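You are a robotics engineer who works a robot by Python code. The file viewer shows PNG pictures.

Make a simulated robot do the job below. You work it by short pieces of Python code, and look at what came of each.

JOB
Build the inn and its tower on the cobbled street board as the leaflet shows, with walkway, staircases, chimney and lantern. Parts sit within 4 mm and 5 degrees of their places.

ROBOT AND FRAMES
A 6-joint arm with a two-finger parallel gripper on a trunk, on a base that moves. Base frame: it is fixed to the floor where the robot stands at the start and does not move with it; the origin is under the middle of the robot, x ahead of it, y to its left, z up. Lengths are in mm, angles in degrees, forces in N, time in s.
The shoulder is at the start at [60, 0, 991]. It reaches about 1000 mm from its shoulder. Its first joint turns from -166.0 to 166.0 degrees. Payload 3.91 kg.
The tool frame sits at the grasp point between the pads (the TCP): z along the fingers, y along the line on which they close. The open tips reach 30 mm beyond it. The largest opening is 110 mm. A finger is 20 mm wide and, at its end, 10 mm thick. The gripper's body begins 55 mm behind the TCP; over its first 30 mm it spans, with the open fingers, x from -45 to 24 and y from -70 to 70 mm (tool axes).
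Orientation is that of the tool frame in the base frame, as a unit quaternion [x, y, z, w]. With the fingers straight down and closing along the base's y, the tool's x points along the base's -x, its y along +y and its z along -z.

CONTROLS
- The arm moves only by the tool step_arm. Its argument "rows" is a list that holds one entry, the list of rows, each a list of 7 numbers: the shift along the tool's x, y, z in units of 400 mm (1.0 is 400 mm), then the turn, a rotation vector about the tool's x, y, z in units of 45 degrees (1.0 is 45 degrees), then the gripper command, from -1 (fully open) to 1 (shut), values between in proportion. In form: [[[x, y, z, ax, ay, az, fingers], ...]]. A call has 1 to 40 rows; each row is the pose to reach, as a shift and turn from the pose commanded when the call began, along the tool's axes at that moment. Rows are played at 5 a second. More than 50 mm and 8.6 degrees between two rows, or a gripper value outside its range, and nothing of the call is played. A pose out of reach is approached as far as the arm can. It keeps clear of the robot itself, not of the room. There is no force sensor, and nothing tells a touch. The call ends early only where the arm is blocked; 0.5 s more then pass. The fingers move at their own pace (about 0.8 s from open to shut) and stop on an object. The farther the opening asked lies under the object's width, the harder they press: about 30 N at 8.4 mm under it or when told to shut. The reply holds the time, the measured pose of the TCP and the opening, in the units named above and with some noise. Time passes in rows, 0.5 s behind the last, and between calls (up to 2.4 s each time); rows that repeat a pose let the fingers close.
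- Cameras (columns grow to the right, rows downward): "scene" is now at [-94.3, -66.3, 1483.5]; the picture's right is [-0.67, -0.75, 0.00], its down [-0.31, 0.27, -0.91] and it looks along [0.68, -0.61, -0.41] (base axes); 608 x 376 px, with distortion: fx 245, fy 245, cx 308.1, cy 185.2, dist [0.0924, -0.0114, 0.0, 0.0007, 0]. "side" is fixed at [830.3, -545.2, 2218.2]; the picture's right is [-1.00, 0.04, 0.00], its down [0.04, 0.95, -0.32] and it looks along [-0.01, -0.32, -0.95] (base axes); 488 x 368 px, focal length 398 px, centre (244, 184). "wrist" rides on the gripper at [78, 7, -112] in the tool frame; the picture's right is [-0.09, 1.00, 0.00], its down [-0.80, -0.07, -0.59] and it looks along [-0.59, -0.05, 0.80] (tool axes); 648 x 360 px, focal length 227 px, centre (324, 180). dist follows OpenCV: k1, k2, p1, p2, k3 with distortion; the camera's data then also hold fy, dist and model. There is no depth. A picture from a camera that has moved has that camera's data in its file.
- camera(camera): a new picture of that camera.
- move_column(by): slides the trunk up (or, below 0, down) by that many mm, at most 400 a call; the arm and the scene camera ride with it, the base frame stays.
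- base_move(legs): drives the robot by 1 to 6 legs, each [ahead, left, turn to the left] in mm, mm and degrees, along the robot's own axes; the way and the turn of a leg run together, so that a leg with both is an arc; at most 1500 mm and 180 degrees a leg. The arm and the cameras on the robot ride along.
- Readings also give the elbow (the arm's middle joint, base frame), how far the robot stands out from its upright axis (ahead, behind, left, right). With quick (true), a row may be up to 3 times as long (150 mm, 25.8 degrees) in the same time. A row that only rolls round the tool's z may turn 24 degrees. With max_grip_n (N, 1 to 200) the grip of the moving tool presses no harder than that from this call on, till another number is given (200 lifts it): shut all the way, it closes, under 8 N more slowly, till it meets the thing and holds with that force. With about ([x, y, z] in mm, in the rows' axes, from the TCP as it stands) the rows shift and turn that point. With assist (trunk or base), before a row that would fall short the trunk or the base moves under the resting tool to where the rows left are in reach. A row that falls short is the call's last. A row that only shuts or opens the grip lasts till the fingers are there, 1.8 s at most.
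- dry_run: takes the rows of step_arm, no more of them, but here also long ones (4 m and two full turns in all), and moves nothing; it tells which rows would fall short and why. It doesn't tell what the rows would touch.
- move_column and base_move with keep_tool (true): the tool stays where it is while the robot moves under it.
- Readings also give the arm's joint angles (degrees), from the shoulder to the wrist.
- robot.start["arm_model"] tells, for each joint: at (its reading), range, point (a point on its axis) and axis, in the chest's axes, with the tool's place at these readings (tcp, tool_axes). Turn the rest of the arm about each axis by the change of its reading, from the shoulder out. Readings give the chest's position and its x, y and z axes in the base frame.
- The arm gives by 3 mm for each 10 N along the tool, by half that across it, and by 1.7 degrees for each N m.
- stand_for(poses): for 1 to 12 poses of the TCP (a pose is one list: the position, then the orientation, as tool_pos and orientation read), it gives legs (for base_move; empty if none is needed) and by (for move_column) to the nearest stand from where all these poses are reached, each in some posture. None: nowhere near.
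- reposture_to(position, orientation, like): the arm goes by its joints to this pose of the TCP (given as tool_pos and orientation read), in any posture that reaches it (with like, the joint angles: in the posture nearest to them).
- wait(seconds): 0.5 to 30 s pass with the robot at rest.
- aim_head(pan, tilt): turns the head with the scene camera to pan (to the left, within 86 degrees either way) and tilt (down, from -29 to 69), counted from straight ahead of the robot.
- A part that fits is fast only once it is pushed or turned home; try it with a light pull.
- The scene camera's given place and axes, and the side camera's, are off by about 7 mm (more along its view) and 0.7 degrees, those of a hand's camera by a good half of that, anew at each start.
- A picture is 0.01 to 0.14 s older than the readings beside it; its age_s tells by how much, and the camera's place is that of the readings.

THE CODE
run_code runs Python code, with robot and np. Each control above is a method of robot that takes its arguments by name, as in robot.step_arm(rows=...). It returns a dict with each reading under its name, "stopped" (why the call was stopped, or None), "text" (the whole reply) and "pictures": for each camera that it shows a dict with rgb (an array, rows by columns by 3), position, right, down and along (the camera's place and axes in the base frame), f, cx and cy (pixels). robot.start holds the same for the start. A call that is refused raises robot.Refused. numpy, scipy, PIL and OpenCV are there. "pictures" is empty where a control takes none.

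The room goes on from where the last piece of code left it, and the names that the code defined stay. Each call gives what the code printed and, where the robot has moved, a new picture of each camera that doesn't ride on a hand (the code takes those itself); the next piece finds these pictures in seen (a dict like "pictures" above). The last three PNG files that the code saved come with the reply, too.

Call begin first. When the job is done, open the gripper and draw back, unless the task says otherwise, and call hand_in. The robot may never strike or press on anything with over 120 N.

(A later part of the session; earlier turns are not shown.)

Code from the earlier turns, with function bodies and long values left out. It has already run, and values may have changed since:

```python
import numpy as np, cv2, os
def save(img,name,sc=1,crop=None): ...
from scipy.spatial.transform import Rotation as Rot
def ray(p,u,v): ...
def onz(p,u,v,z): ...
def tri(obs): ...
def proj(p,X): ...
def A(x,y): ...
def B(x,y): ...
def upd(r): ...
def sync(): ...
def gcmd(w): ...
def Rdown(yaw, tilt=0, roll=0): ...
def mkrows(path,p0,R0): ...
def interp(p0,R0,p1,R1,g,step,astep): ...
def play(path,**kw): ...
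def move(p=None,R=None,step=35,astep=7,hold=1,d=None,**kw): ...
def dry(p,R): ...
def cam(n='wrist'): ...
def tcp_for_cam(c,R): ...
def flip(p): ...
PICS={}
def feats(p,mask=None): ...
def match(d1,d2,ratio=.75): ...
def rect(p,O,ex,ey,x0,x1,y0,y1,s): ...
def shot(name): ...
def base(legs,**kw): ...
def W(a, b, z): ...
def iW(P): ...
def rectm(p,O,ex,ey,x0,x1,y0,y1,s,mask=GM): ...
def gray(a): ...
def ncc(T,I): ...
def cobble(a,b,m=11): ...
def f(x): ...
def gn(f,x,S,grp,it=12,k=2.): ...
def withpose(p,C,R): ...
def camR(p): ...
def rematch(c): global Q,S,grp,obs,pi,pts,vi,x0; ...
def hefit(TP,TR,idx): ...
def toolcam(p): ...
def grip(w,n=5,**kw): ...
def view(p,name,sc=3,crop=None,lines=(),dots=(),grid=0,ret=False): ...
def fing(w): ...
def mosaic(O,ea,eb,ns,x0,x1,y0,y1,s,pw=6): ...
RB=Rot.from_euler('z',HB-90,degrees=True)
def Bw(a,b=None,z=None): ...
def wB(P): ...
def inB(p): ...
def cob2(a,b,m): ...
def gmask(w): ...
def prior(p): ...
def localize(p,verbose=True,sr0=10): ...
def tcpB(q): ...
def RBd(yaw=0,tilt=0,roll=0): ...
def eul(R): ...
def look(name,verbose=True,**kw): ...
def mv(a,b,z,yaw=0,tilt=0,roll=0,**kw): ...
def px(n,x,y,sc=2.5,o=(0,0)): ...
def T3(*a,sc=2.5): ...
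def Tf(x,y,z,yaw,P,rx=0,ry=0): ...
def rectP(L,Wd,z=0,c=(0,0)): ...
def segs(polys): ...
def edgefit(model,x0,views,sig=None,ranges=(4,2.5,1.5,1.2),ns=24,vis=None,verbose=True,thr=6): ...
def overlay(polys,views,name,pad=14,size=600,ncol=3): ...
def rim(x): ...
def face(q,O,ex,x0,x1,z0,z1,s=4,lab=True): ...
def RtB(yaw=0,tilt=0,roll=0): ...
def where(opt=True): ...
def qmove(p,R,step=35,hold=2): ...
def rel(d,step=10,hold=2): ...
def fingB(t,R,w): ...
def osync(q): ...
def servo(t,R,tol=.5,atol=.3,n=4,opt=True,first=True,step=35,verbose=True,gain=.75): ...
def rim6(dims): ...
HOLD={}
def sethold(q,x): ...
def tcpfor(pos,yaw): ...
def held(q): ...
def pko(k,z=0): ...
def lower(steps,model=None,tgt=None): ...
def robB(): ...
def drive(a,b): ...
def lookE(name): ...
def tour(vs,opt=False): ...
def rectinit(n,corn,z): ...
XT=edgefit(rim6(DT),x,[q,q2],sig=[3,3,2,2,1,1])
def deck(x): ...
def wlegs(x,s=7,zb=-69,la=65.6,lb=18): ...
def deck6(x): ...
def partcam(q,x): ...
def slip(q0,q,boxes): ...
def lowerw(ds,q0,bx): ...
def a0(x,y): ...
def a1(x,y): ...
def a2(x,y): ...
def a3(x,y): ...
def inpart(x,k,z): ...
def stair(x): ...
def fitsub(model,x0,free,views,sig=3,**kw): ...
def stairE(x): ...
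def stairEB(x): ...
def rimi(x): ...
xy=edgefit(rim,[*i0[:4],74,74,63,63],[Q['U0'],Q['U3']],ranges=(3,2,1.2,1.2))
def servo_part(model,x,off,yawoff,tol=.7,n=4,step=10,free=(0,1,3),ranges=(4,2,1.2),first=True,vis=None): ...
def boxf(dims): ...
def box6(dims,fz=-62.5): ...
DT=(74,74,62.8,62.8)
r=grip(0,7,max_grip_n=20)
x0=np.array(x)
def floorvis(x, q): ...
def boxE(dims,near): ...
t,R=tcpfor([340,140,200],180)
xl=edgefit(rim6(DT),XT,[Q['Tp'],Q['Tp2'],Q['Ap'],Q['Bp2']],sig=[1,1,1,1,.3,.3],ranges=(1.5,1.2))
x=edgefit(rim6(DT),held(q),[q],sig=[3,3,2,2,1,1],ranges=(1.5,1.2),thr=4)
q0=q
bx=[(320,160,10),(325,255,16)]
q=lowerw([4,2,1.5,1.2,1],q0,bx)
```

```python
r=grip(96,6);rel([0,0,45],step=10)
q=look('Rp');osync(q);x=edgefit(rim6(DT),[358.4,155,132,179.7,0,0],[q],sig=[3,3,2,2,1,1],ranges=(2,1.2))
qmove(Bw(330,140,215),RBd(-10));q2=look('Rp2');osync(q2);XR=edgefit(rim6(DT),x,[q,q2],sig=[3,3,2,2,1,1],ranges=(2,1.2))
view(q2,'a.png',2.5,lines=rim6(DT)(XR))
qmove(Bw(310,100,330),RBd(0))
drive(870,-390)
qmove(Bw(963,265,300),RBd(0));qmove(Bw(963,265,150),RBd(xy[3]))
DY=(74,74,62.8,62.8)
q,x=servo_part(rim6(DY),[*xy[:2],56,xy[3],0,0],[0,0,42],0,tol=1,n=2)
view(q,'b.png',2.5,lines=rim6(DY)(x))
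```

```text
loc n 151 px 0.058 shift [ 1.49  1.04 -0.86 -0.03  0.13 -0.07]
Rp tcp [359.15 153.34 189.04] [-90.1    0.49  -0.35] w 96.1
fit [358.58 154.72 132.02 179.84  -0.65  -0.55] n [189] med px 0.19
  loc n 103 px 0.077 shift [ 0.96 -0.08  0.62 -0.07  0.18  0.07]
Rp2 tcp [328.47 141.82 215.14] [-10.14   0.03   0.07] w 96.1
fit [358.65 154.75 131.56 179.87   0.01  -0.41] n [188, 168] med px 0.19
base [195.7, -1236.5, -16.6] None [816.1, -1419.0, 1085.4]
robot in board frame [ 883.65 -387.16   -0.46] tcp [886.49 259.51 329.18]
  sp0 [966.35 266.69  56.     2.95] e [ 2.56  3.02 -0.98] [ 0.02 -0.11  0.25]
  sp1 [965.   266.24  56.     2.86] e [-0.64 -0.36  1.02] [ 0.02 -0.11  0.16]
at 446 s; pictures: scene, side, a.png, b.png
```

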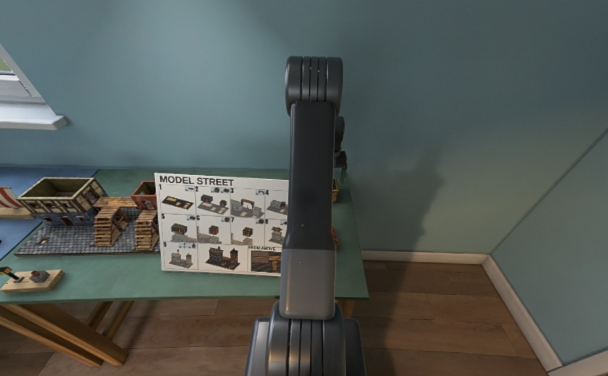

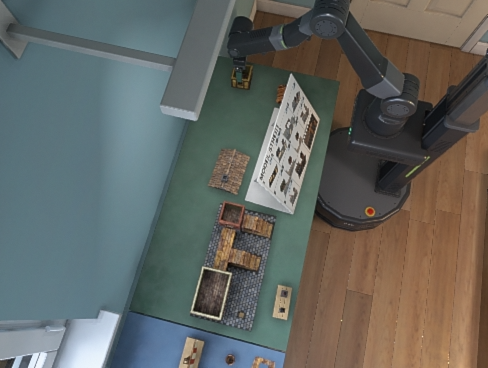

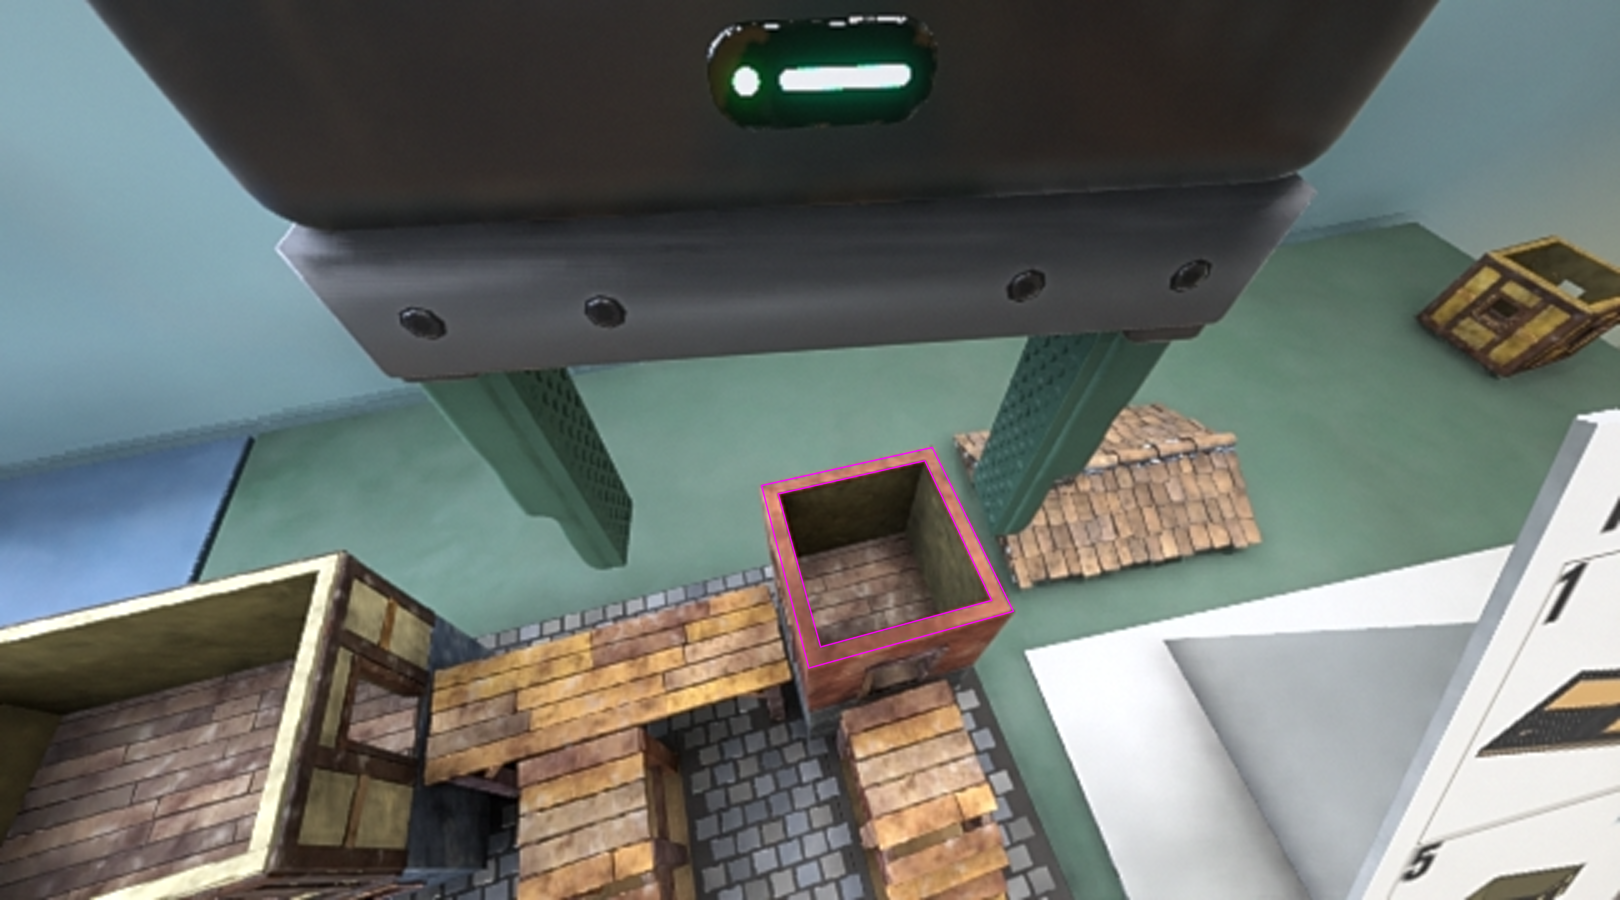

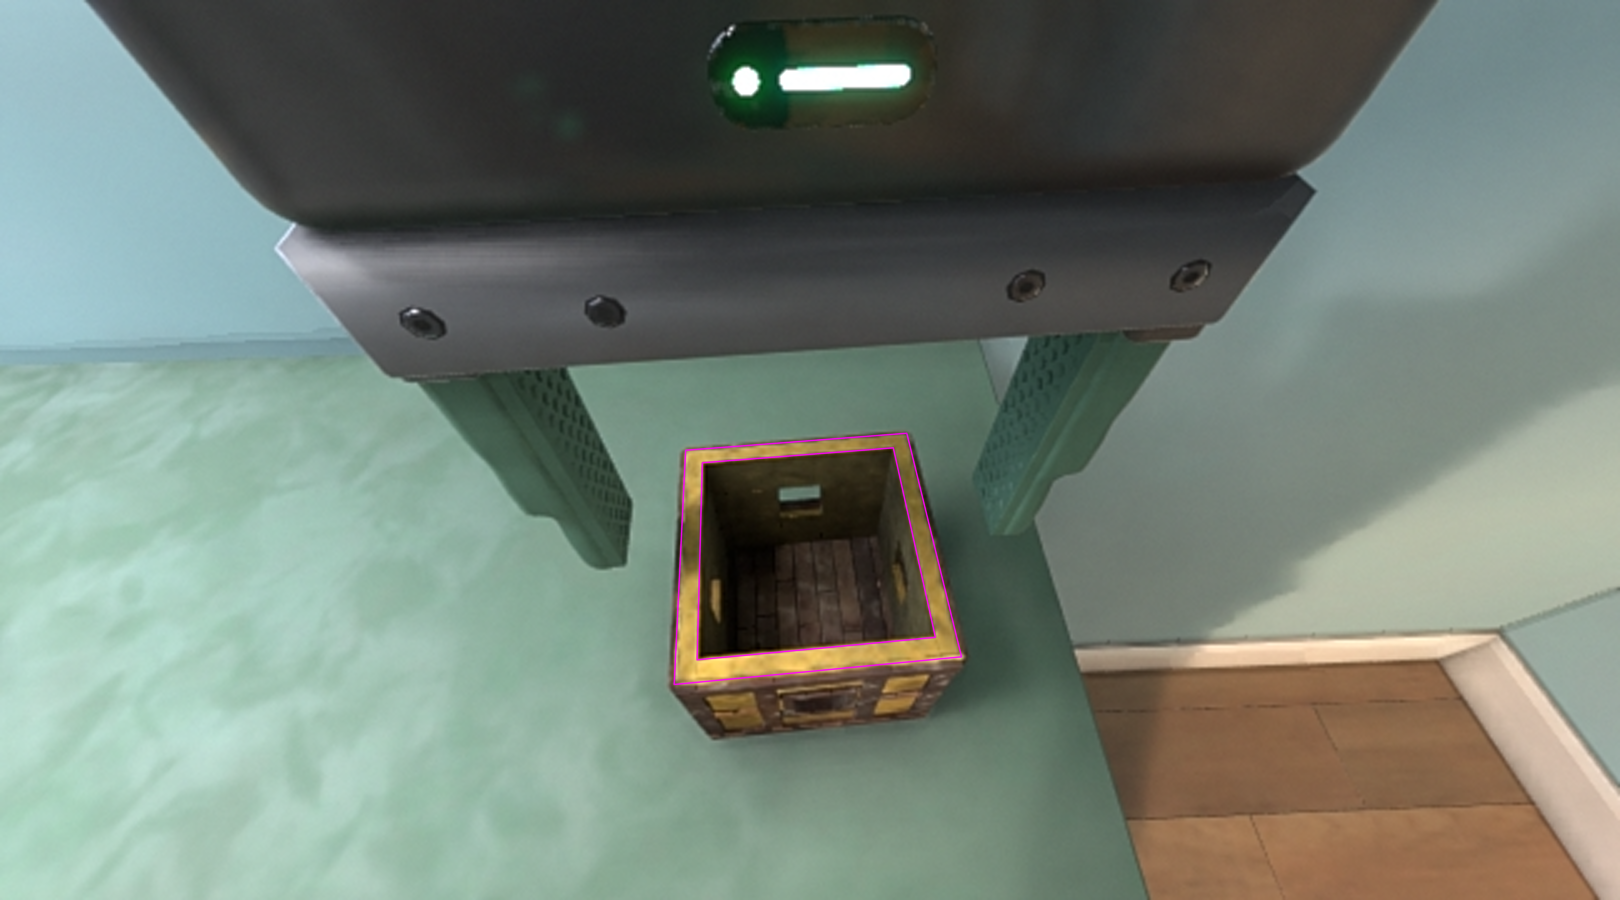

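```python
q,x=servo_part(rim6(DY),x,[0,0,15.5],0,tol=.8,n=2,step=8)
r=grip(0,7,max_grip_n=20);print(r['gripper_width'])
sync();rel([0,0,50],step=12);q=where(False);x0=np.array(x);x0[:3]=q['tb']-[0,0,15.5]
x=edgefit(rim6(DY),x0,[q],sig=[3,3,2,2,.5,.5]);sethold(q,x);Q['Yh']=q
view(q,'a.png',5,(230,130,430,330),lines=boxE(DY,-90)(x))
sync();qmove(Bw(960,250,365),RBd(0),step=25);qmove(Bw(900,160,365),RBd(-90),step=25)
drive(320,-450)
```

```text
sp0 [965.19 266.91  56.     2.93] e [ 1.09  1.08 -0.78] [ 0.09  0.13 -0.24]
  sp1 [965.31 266.52  56.     3.01] e [-0.11 -0.12  0.22] [ 0.09  0.13 -0.16]
73.9
fit [965.63 265.43 107.71   3.1   -0.42   0.  ] n [133] med px 0.19
hold [ 0.19  0.16 15.17] [179.44  -0.22 -89.82]
base [300.3, -665.5, -17.1] None [817.5, -841.6, 1120.6]
robot in board frame [ 306.08 -445.42   -0.96] tcp [331.46 100.35 364.38]
at 462 s; pictures: scene, side, a.png
```

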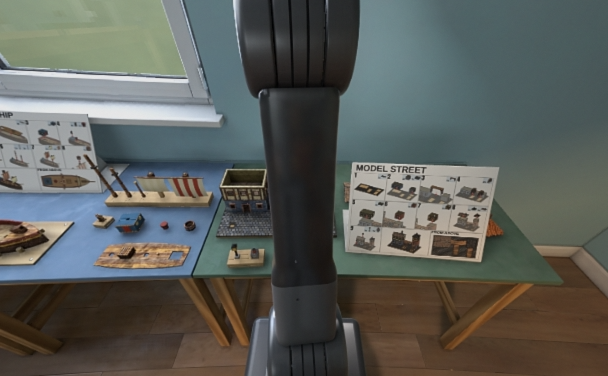

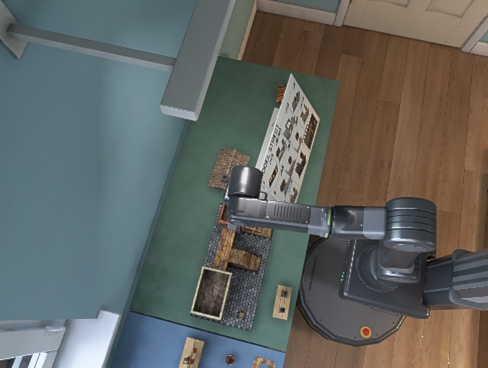

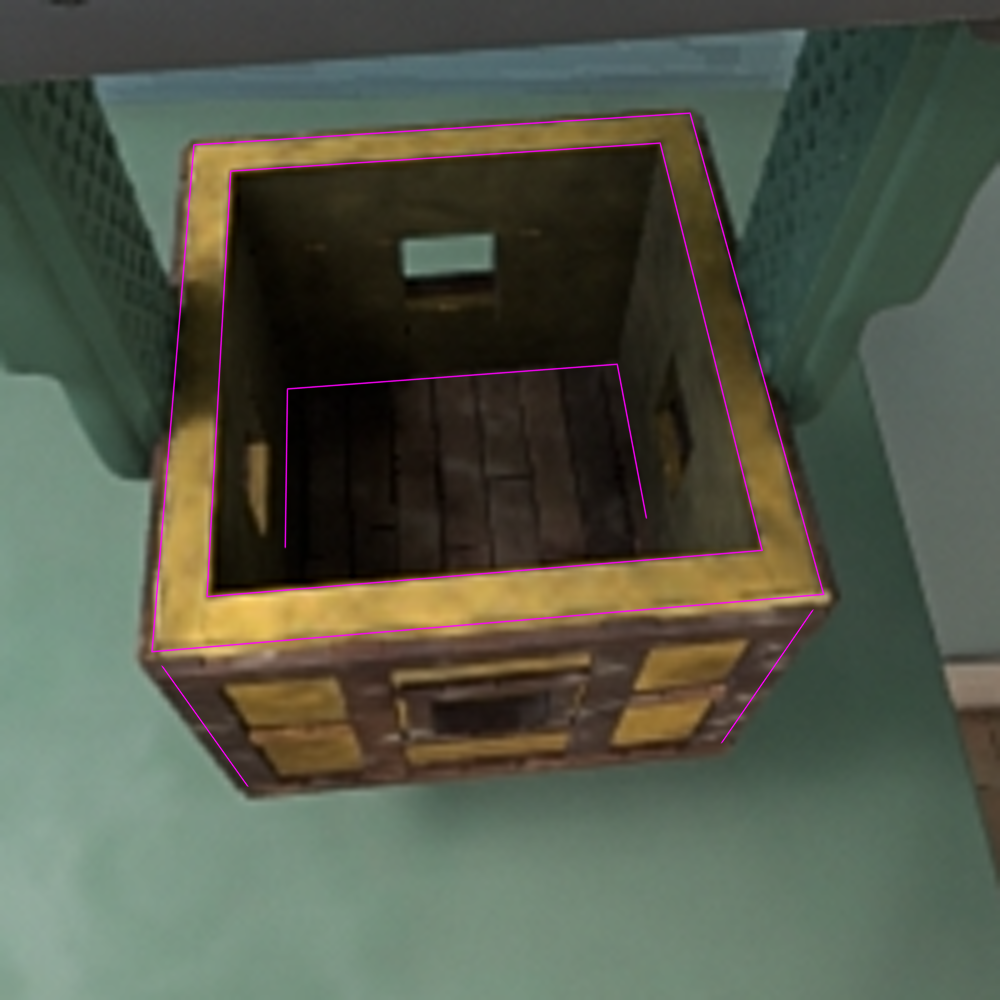

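```python
HOLD['R']=Rot.from_euler('xyz',[179.75,-.22,-89.82],degrees=True)
t,R=tcpfor([XR[0],XR[1],260],-90);print(eul(R));qmove(Bw(t),RB*R,step=20)
q=servo(*tcpfor([XR[0],XR[1],228],-90),step=12,n=1,tol=.8)
q=servo(*tcpfor([XR[0],XR[1],205],-90.1),step=6,n=6,tol=.45,atol=.3);print(held(q))
q=look('Y7');x=edgefit(rim6(DY),held(q),[q],sig=[3,3,2,2,1,1],ranges=(1.5,1.2),thr=4)
view(q,'a.png',2.5,lines=rim6(DY)(held(q))+[(L,(255,255,0)) for L in rim6(DT)(XR)])
```

```text
[-89.82   0.25  -0.22]
  servo0 e [-0.73 -1.66  0.22] [0.05 0.06 0.06] opt
  servo1 e [-0.66 -0.15 -0.45] [0.01 0.1  0.06] opt
  servo0 e [-0.49 -0.13  0.73] [ 0.05  0.13 -0.02] opt
  servo4 e [-0.05 -0.09 -0.16] [-0.11 -0.11 -0.01] opt
[358.68 154.87 205.16 -90.09  -0.11   0.11]
  loc n 162 px 0.053 shift [ 0.24  0.88 -0.32 -0.07  0.11 -0.04]
Y7 tcp [358.83 154.76 220.31] [-89.91   0.14  -0.12] w 73.9
fit [358.77 154.83 204.94 -90.08  -0.28  -0.01] n [132] med px 0.12
at 470 s; pictures: scene, side, a.png
```

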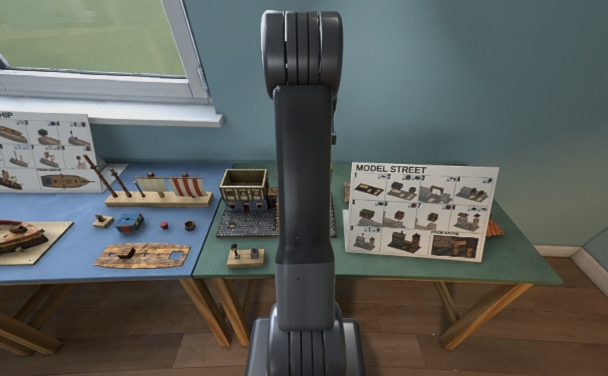

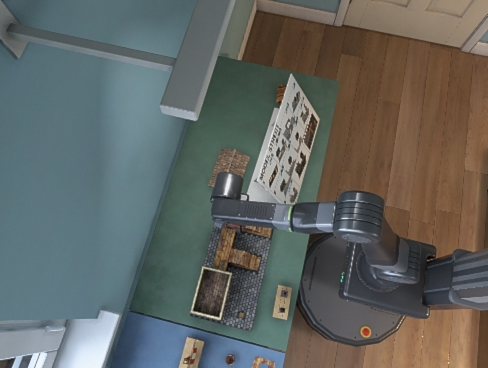

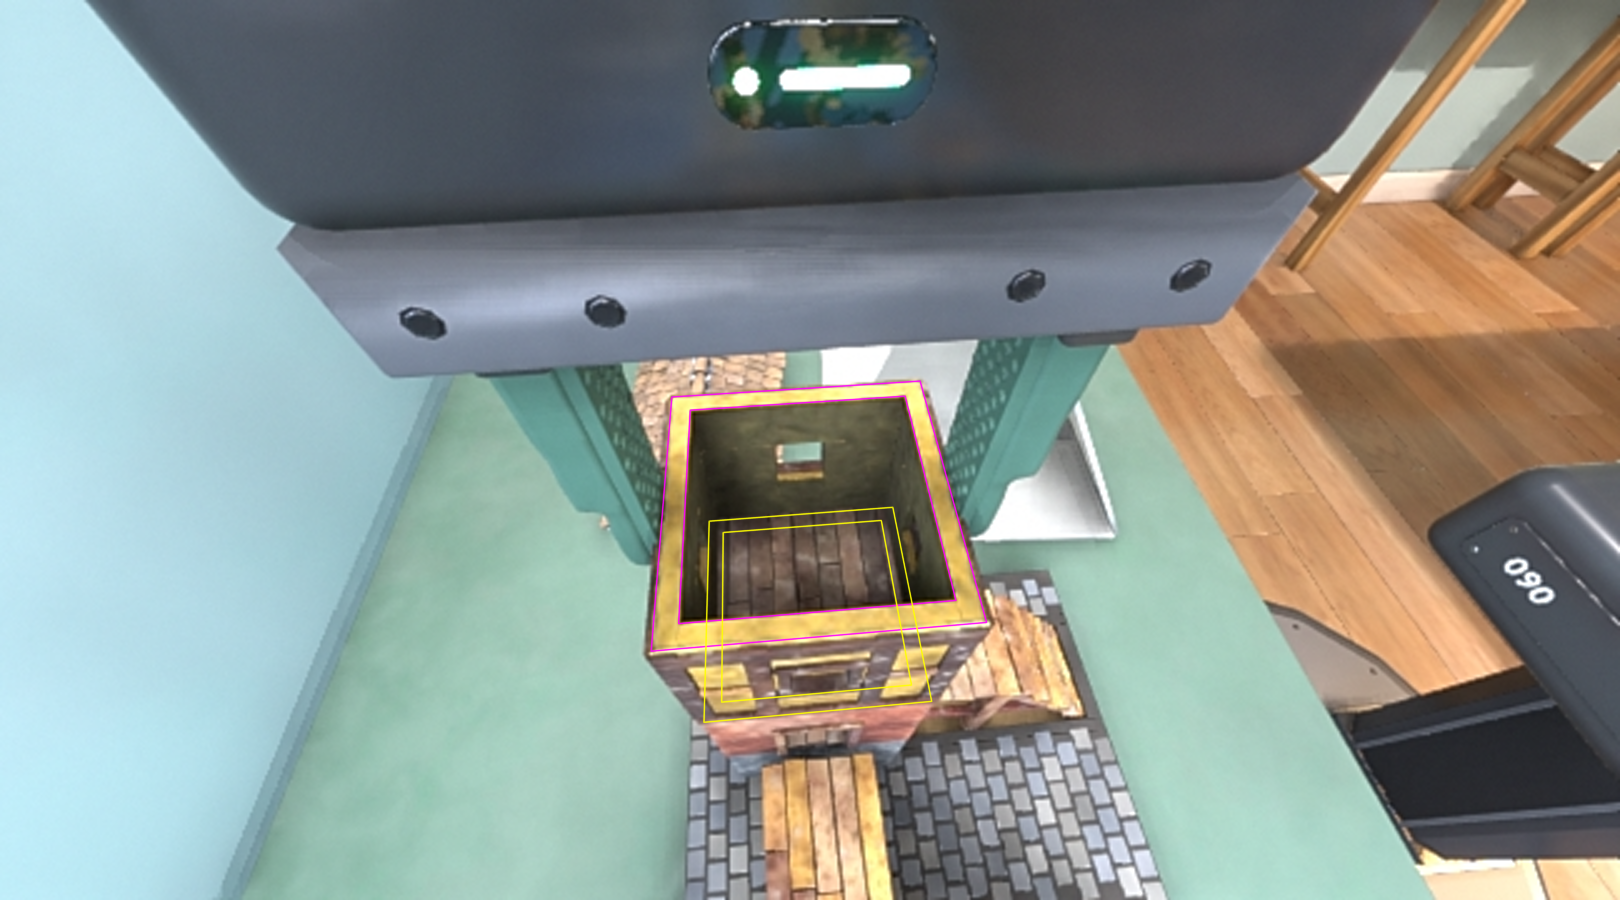

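```python
q0=q;bx=[(320,195,12),(325,258,16)]
q=lowerw([4,2,1.5,1.2],q0,bx)
```

```text
cmd z 216.33 tcp z 216.13 held [358.29 155.42 200.96 -90.08   0.     0.09] slip [array([-0.04, -0.05]), array([-0.01, -0.01])]
cmd z 214.33 tcp z 214.16 held [358.66 155.74 198.99 -90.09  -0.1    0.05] slip [array([-0.04, -0.05]), array([-0.01, -0.01])]
cmd z 212.83 tcp z 213.34 held [358.64 155.75 198.17 -90.09  -0.1    0.03] slip [array([-0.04, -0.05]), array([-0.01, -0.01])]
cmd z 211.63 tcp z 212.98 held [358.57 155.64 197.81 -90.08  -0.11  -0.05] slip [array([-0.06, -0.04]), array([-0.02, -0.01])]
at 473 s; pictures: scene, side
```

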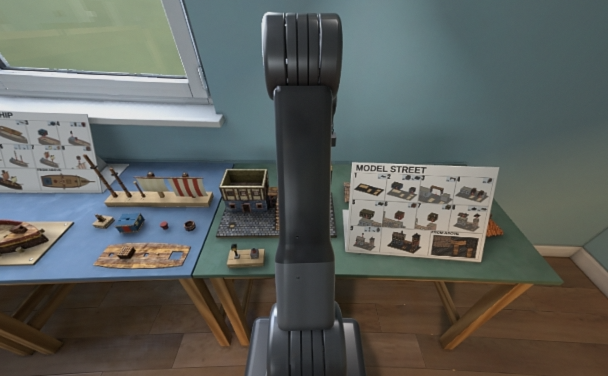

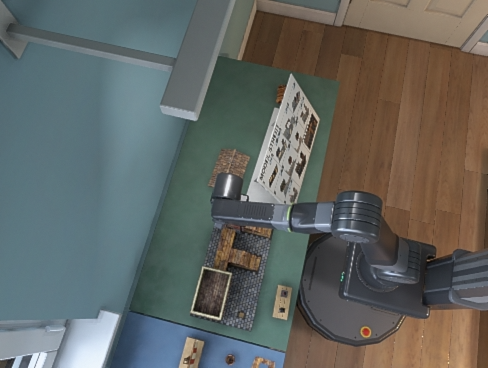

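```python
r=grip(96,6);rel([0,0,45],step=10)
q=look('Yp');osync(q);x=edgefit(rim6(DY),[358.6,155.5,198,-90,0,0],[q],sig=[3,3,2,2,1,1],ranges=(2,1.2))
qmove(Bw(330,120,285),RBd(-10));q2=look('Yp2');osync(q2);XY=edgefit(rim6(DY),x,[q,q2],sig=[3,3,2,2,1,1],ranges=(2,1.2))
view(q2,'a.png',2.5,lines=rim6(DY)(XY))
qmove(Bw(350,170,330),RBd(0));grip(110,3)
drive(520,-390)
qmove(Bw(560,260,320),RBd(0))
tour([('O0',(555,260,230,0,-10)),('O1',(560,240,165,90,0)),('O2',(640,260,130,80,0)),('O3',(540,300,150,140,0))],opt=False)
view(Q['O0'],'b.png',2.5,grid=20)
save(np.hstack([view(Q[n],None,3,(190,130,470,360),grid=10,ret=True) for n in('O1','O2')]),'c.png')
```

```text
loc n 170 px 0.051 shift [ 1.49  1.24  0.03 -0.1   0.11 -0.02]
Yp tcp [358.87 153.91 256.17] [-89.88  -0.02  -0.17] w 96.2
fit [359.1  155.27 197.74 -89.96  -0.44   0.29] n [187] med px 0.16
  loc n 176 px 0.068 shift [-0.35  1.06 -0.89 -0.17 -0.03 -0.13]
Yp2 tcp [329.85 120.6  284.18] [-10.01   0.03  -0.37] w 96.2
fit [358.5  155.38 197.75 -90.11   0.22  -0.75] n [179, 187] med px 0.2
base [291.0, -889.2, -16.9] None [874.2, -1101.0, 1089.2]
robot in board frame [ 523.55 -392.17   -0.76] tcp [564.88 226.93 332.98]
O0 [552.73 261.72 232.98] [-3.9, 47.3, 0.0, 55.2, 0.7, 87.2, 3.0]
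O1 [558.13 240.9  167.08] [-3.9, 44.5, 0.0, 72.0, -0.2, 63.2, -87.0]
O2 [639.86 259.56 130.08] [4.3, 50.7, 0.0, 66.6, 0.2, 62.7, -85.1]
O3 [537.73 300.58 149.48] [-5.4, 52.5, 0.0, 59.3, -0.1, 68.1, -135.4]
at 493 s; pictures: scene, side, a.png, b.png, c.png
```

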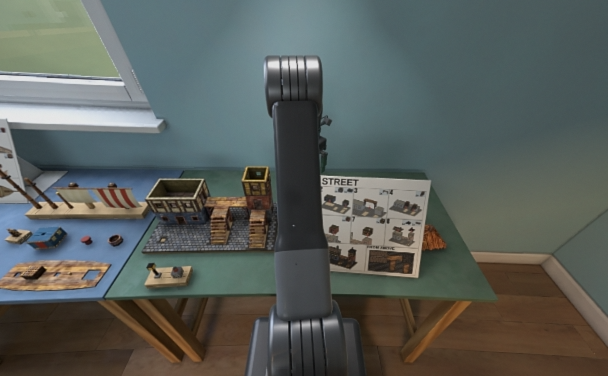

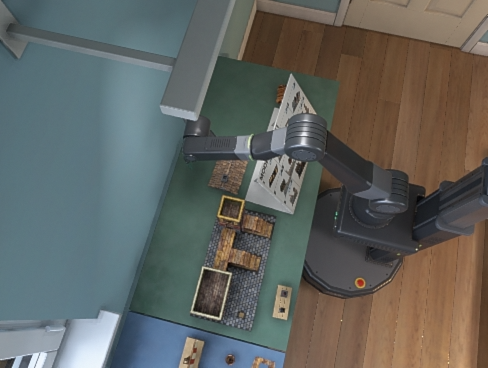

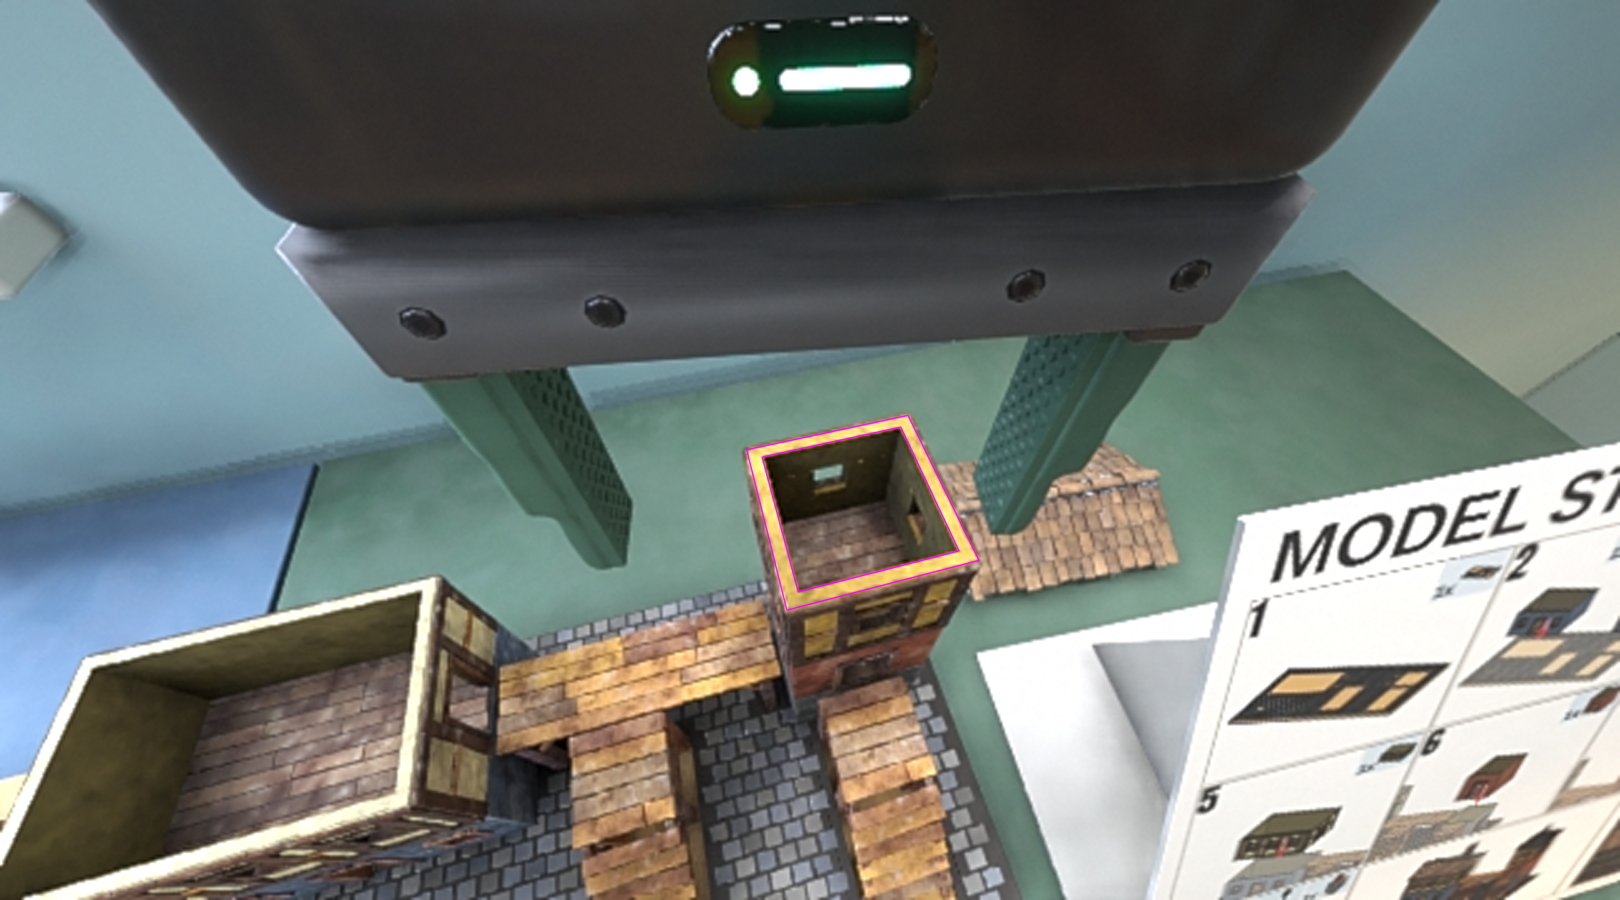

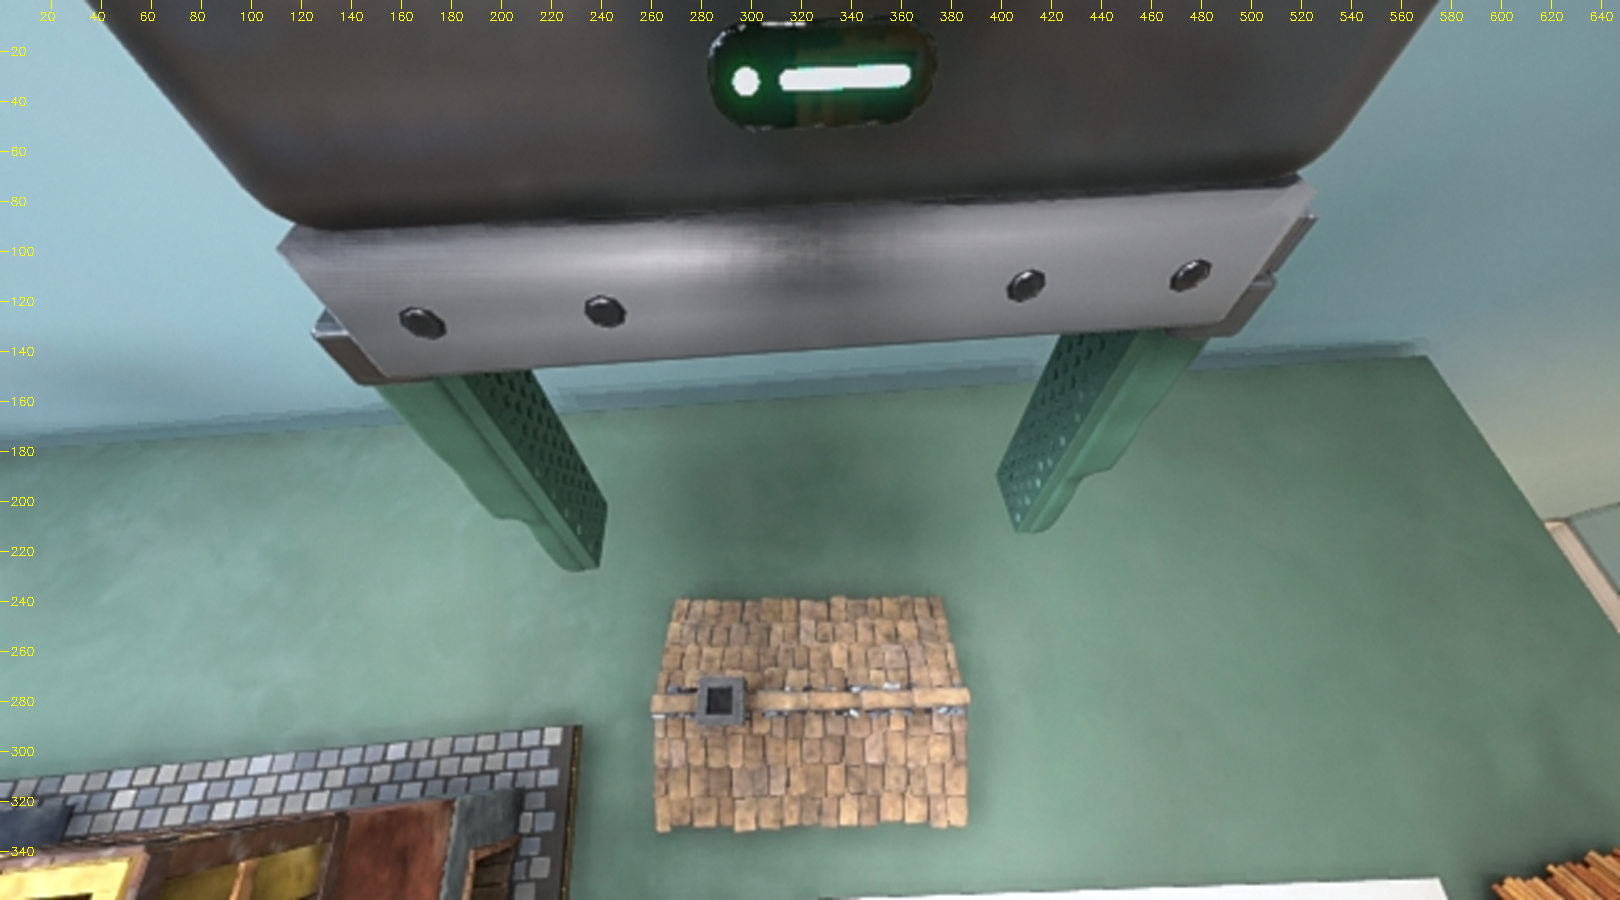

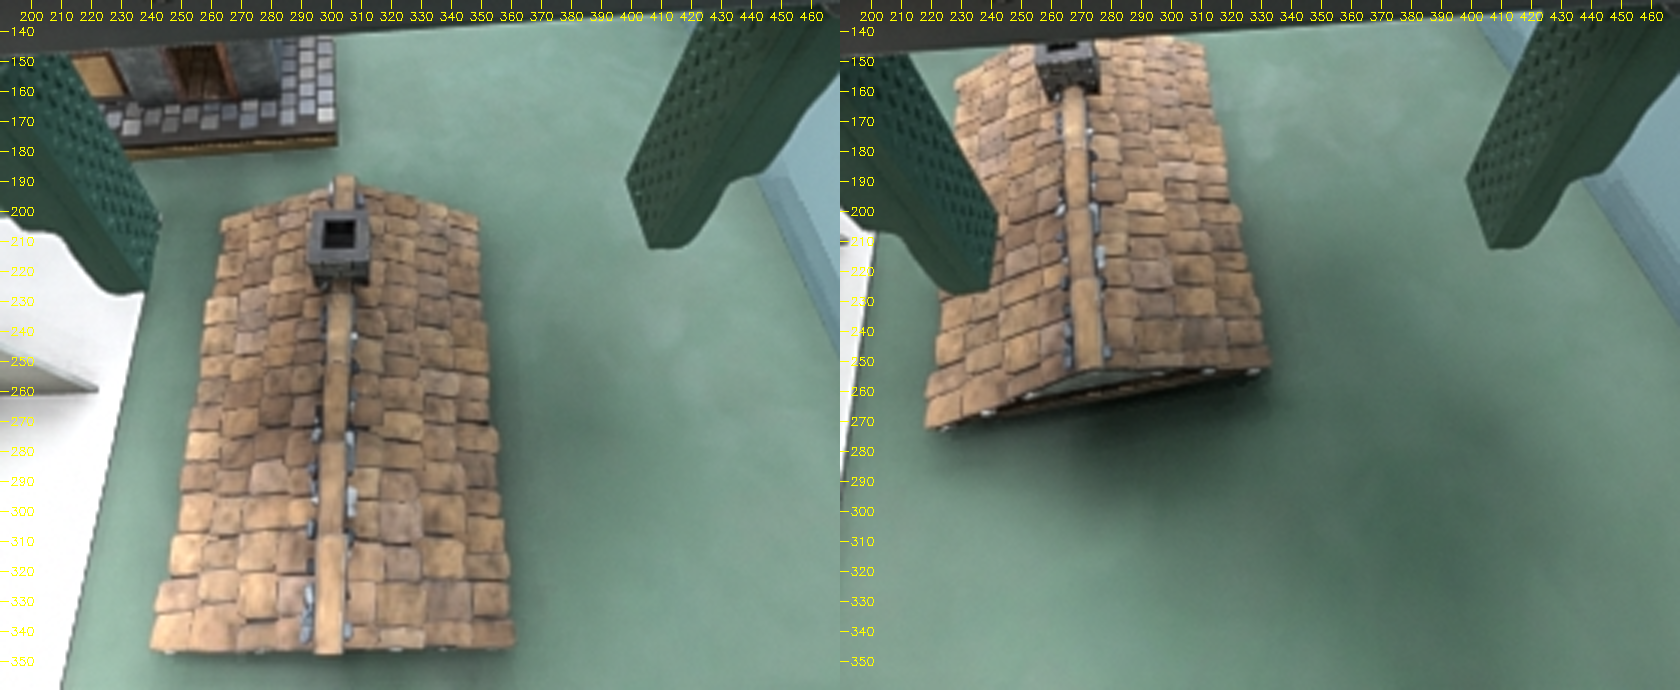

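```python
for n in('O0','O1','O3'):
    qq=localize(PICS[n]);qq['tb'],qq['Rb']=tcpB(qq);Q[n]=qq
def o0(x,y):return('O0',x,y,2.5,(0,0))
def o1(x,y):return('O1',x,y,3,(190,130))
def o2(x,y):return('O2',x-840,y,3,(190,130))
def w2(x,y):return('W2',x,y,2.5,(0,0))
def b4(x,y):return('B4',x,y,2.5,(0,0))
S=T3(o0(720,701),o1(339,234),w2(1181,818),b4(1318,409))
RL=T3(o0(652,705),o1(345,176));RR=T3(o0(969,696),o1(328,654),o2(1088,368),w2(1252,538))
print(np.degrees(np.arctan2(*(RR-RL)[1::-1])),np.linalg.norm(RR-RL),(RL+RR)/2)
for k in [(o0(656,830),o1(222,217)),(o0(676,598),o1(477,216)),(o0(966,826),o1(150,648),o2(925,429)),(o0(942,597),o1(516,645),o2(1271,365))]:T3(*k)
vs=[Q[n] for n in('O0','O1','W2','B4','Wpre','O3')]
xs_=edgefit(rim,[*S,-3.5,23,23,13,13],vs,ranges=(2,1.5,1.2),ns=12)
overlay(rim(xs_),vs,'a.png',size=500,pad=16)
```

```text
loc n 108 px 0.041 shift [ 0.76  0.69 -1.27 -0.04  0.1   0.06]
  loc n 27 px 0.057 shift [-0.79  0.33 -1.33 -0.   -0.03  0.  ]
  loc fail 3
[507.21 221.69  49.09] [0.1, 0.6, 0.6, 0.2]
[470.17 224.3   32.75] [0.6, 0.6]
[634.74 213.47  31.26] [0.3, 0.1, 1.4, 1.4]
-3.765240366753161 164.93860334132043 [552.45 218.88  32.01]
[466.94 165.8    1.87] [0.1, 0.1]
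[474.72 284.78  -1.7 ] [0.3, 0.3]
[628.15 152.38  -0.77] [0.4, 0.2, 0.6]
[638.06 271.35  -0.52] [0.3, 0.9, 0.7]
fit [506.9  221.52  48.26  -4.59  22.24  23.38  12.27  11.63] n [89, 89, 40, 87, 42, 90] med px 0.21
O0 origin [261 253] scale 9.0
O1 origin [275 183] scale 9.0
W2 origin [433 286] scale 6.5
B4 origin [493 139] scale 7.0
v42 origin [585 269] scale 5.5
O3 origin [264 152] scale 8.0
at 493 s; pictures: a.png
```

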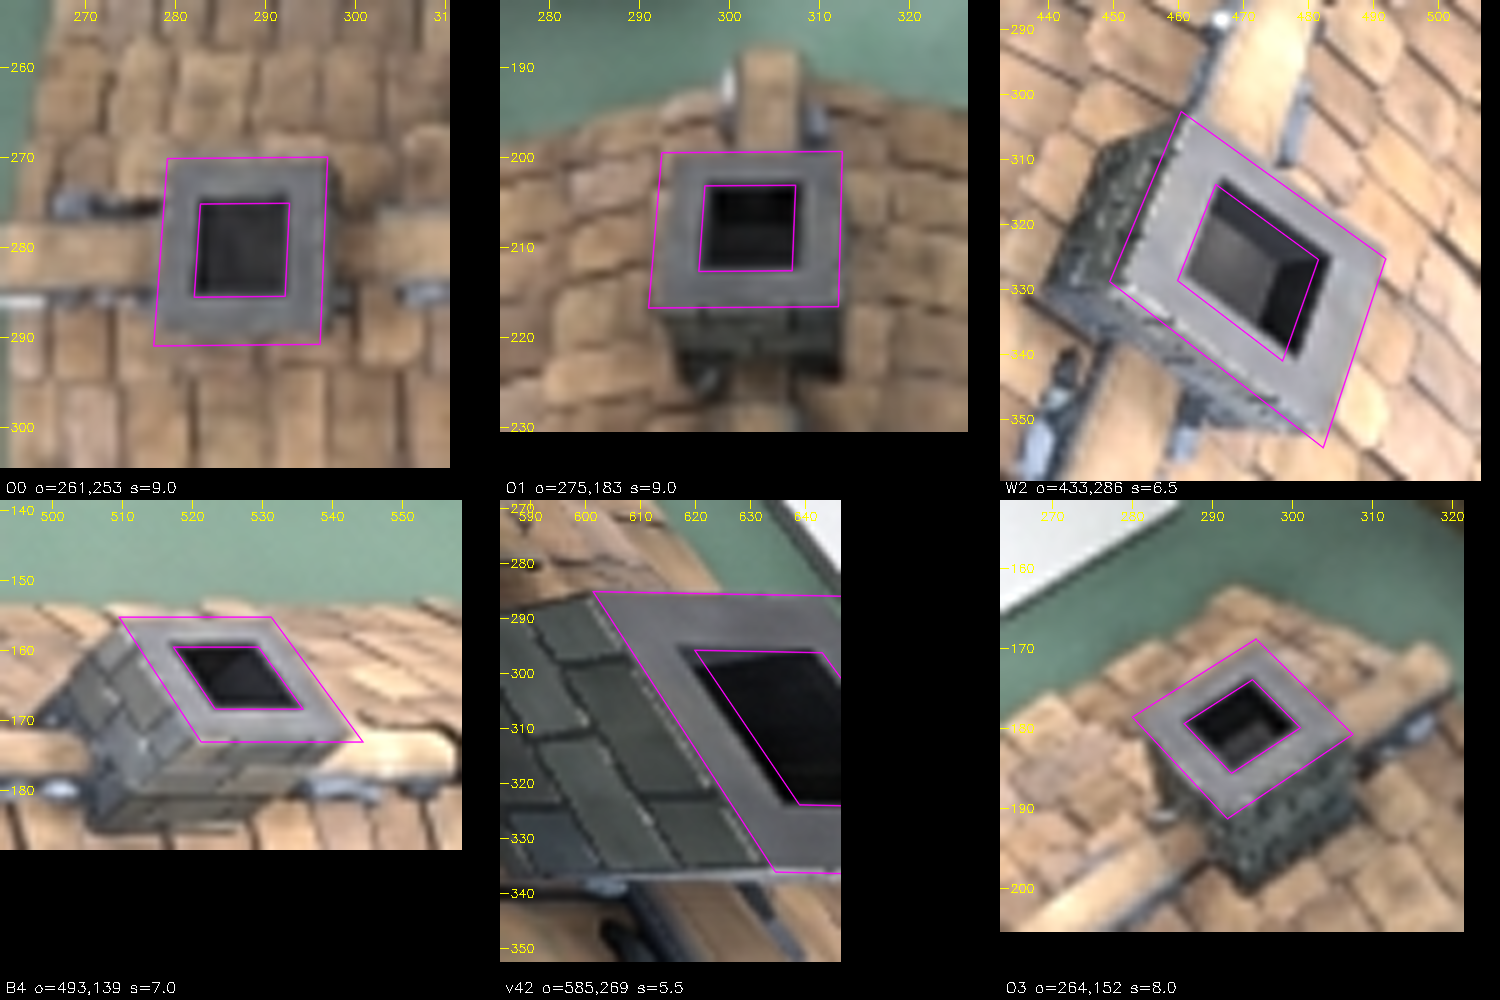

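```python
def roofz(y): return 30.5-np.abs(y)*0.515
def ortho(q,x,zf,x0,x1,y0,y1,s):
    gx,gy=np.meshgrid(np.arange(x0,x1,1/s),np.arange(y1,y0,-1/s));P=np.stack([gx,gy,zf(gx,gy)],-1).reshape(-1,3)
    uv=proj(q,Tf(*x[:4],P,*(x[4:6] if len(x)==6 else(0,0)))).astype(np.float32)
    return cv2.remap(q['rgb'],uv[:,0].reshape(gx.shape),uv[:,1].reshape(gx.shape),cv2.INTER_CUBIC)
xo=np.array([552.2,218.7,0,-3.8,0,0]);ims=[]
for n in('O0','O1','O2','W2'):
    im=ortho(Q[n],xo,lambda x,y:roofz(y),-92,92,-68,68,5).copy()
    f_=lambda x,y:(int((x+92)*5),int((68-y)*5))
    cv2.rectangle(im,f_(-81.5,59.5),f_(81.5,-59.5),(255,0,255),1);cv2.line(im,f_(-90,0),f_(90,0),(255,0,255),1);ims.append(im)
save(np.vstack([np.hstack(ims[:2]),np.hstack(ims[2:])]),'a.png')
def roofbase(x): return [Tf(*x[:4],rectP(149,99,-10),x[4],x[5]),Tf(*x[:4],rectP(136,86,-14),x[4],x[5])]
overlay(roofbase(xo),[Q[n] for n in('B3','B4','Wp3','O2')],'b.png',size=800,ncol=2,pad=25)
```

```text
B3 origin [498 132] scale 5.0
B4 origin [428 138] scale 3.5
Wp3 origin [420 124] scale 4.0
O2 origin [208 128] scale 4.5
at 493 s; pictures: a.png, b.png
```

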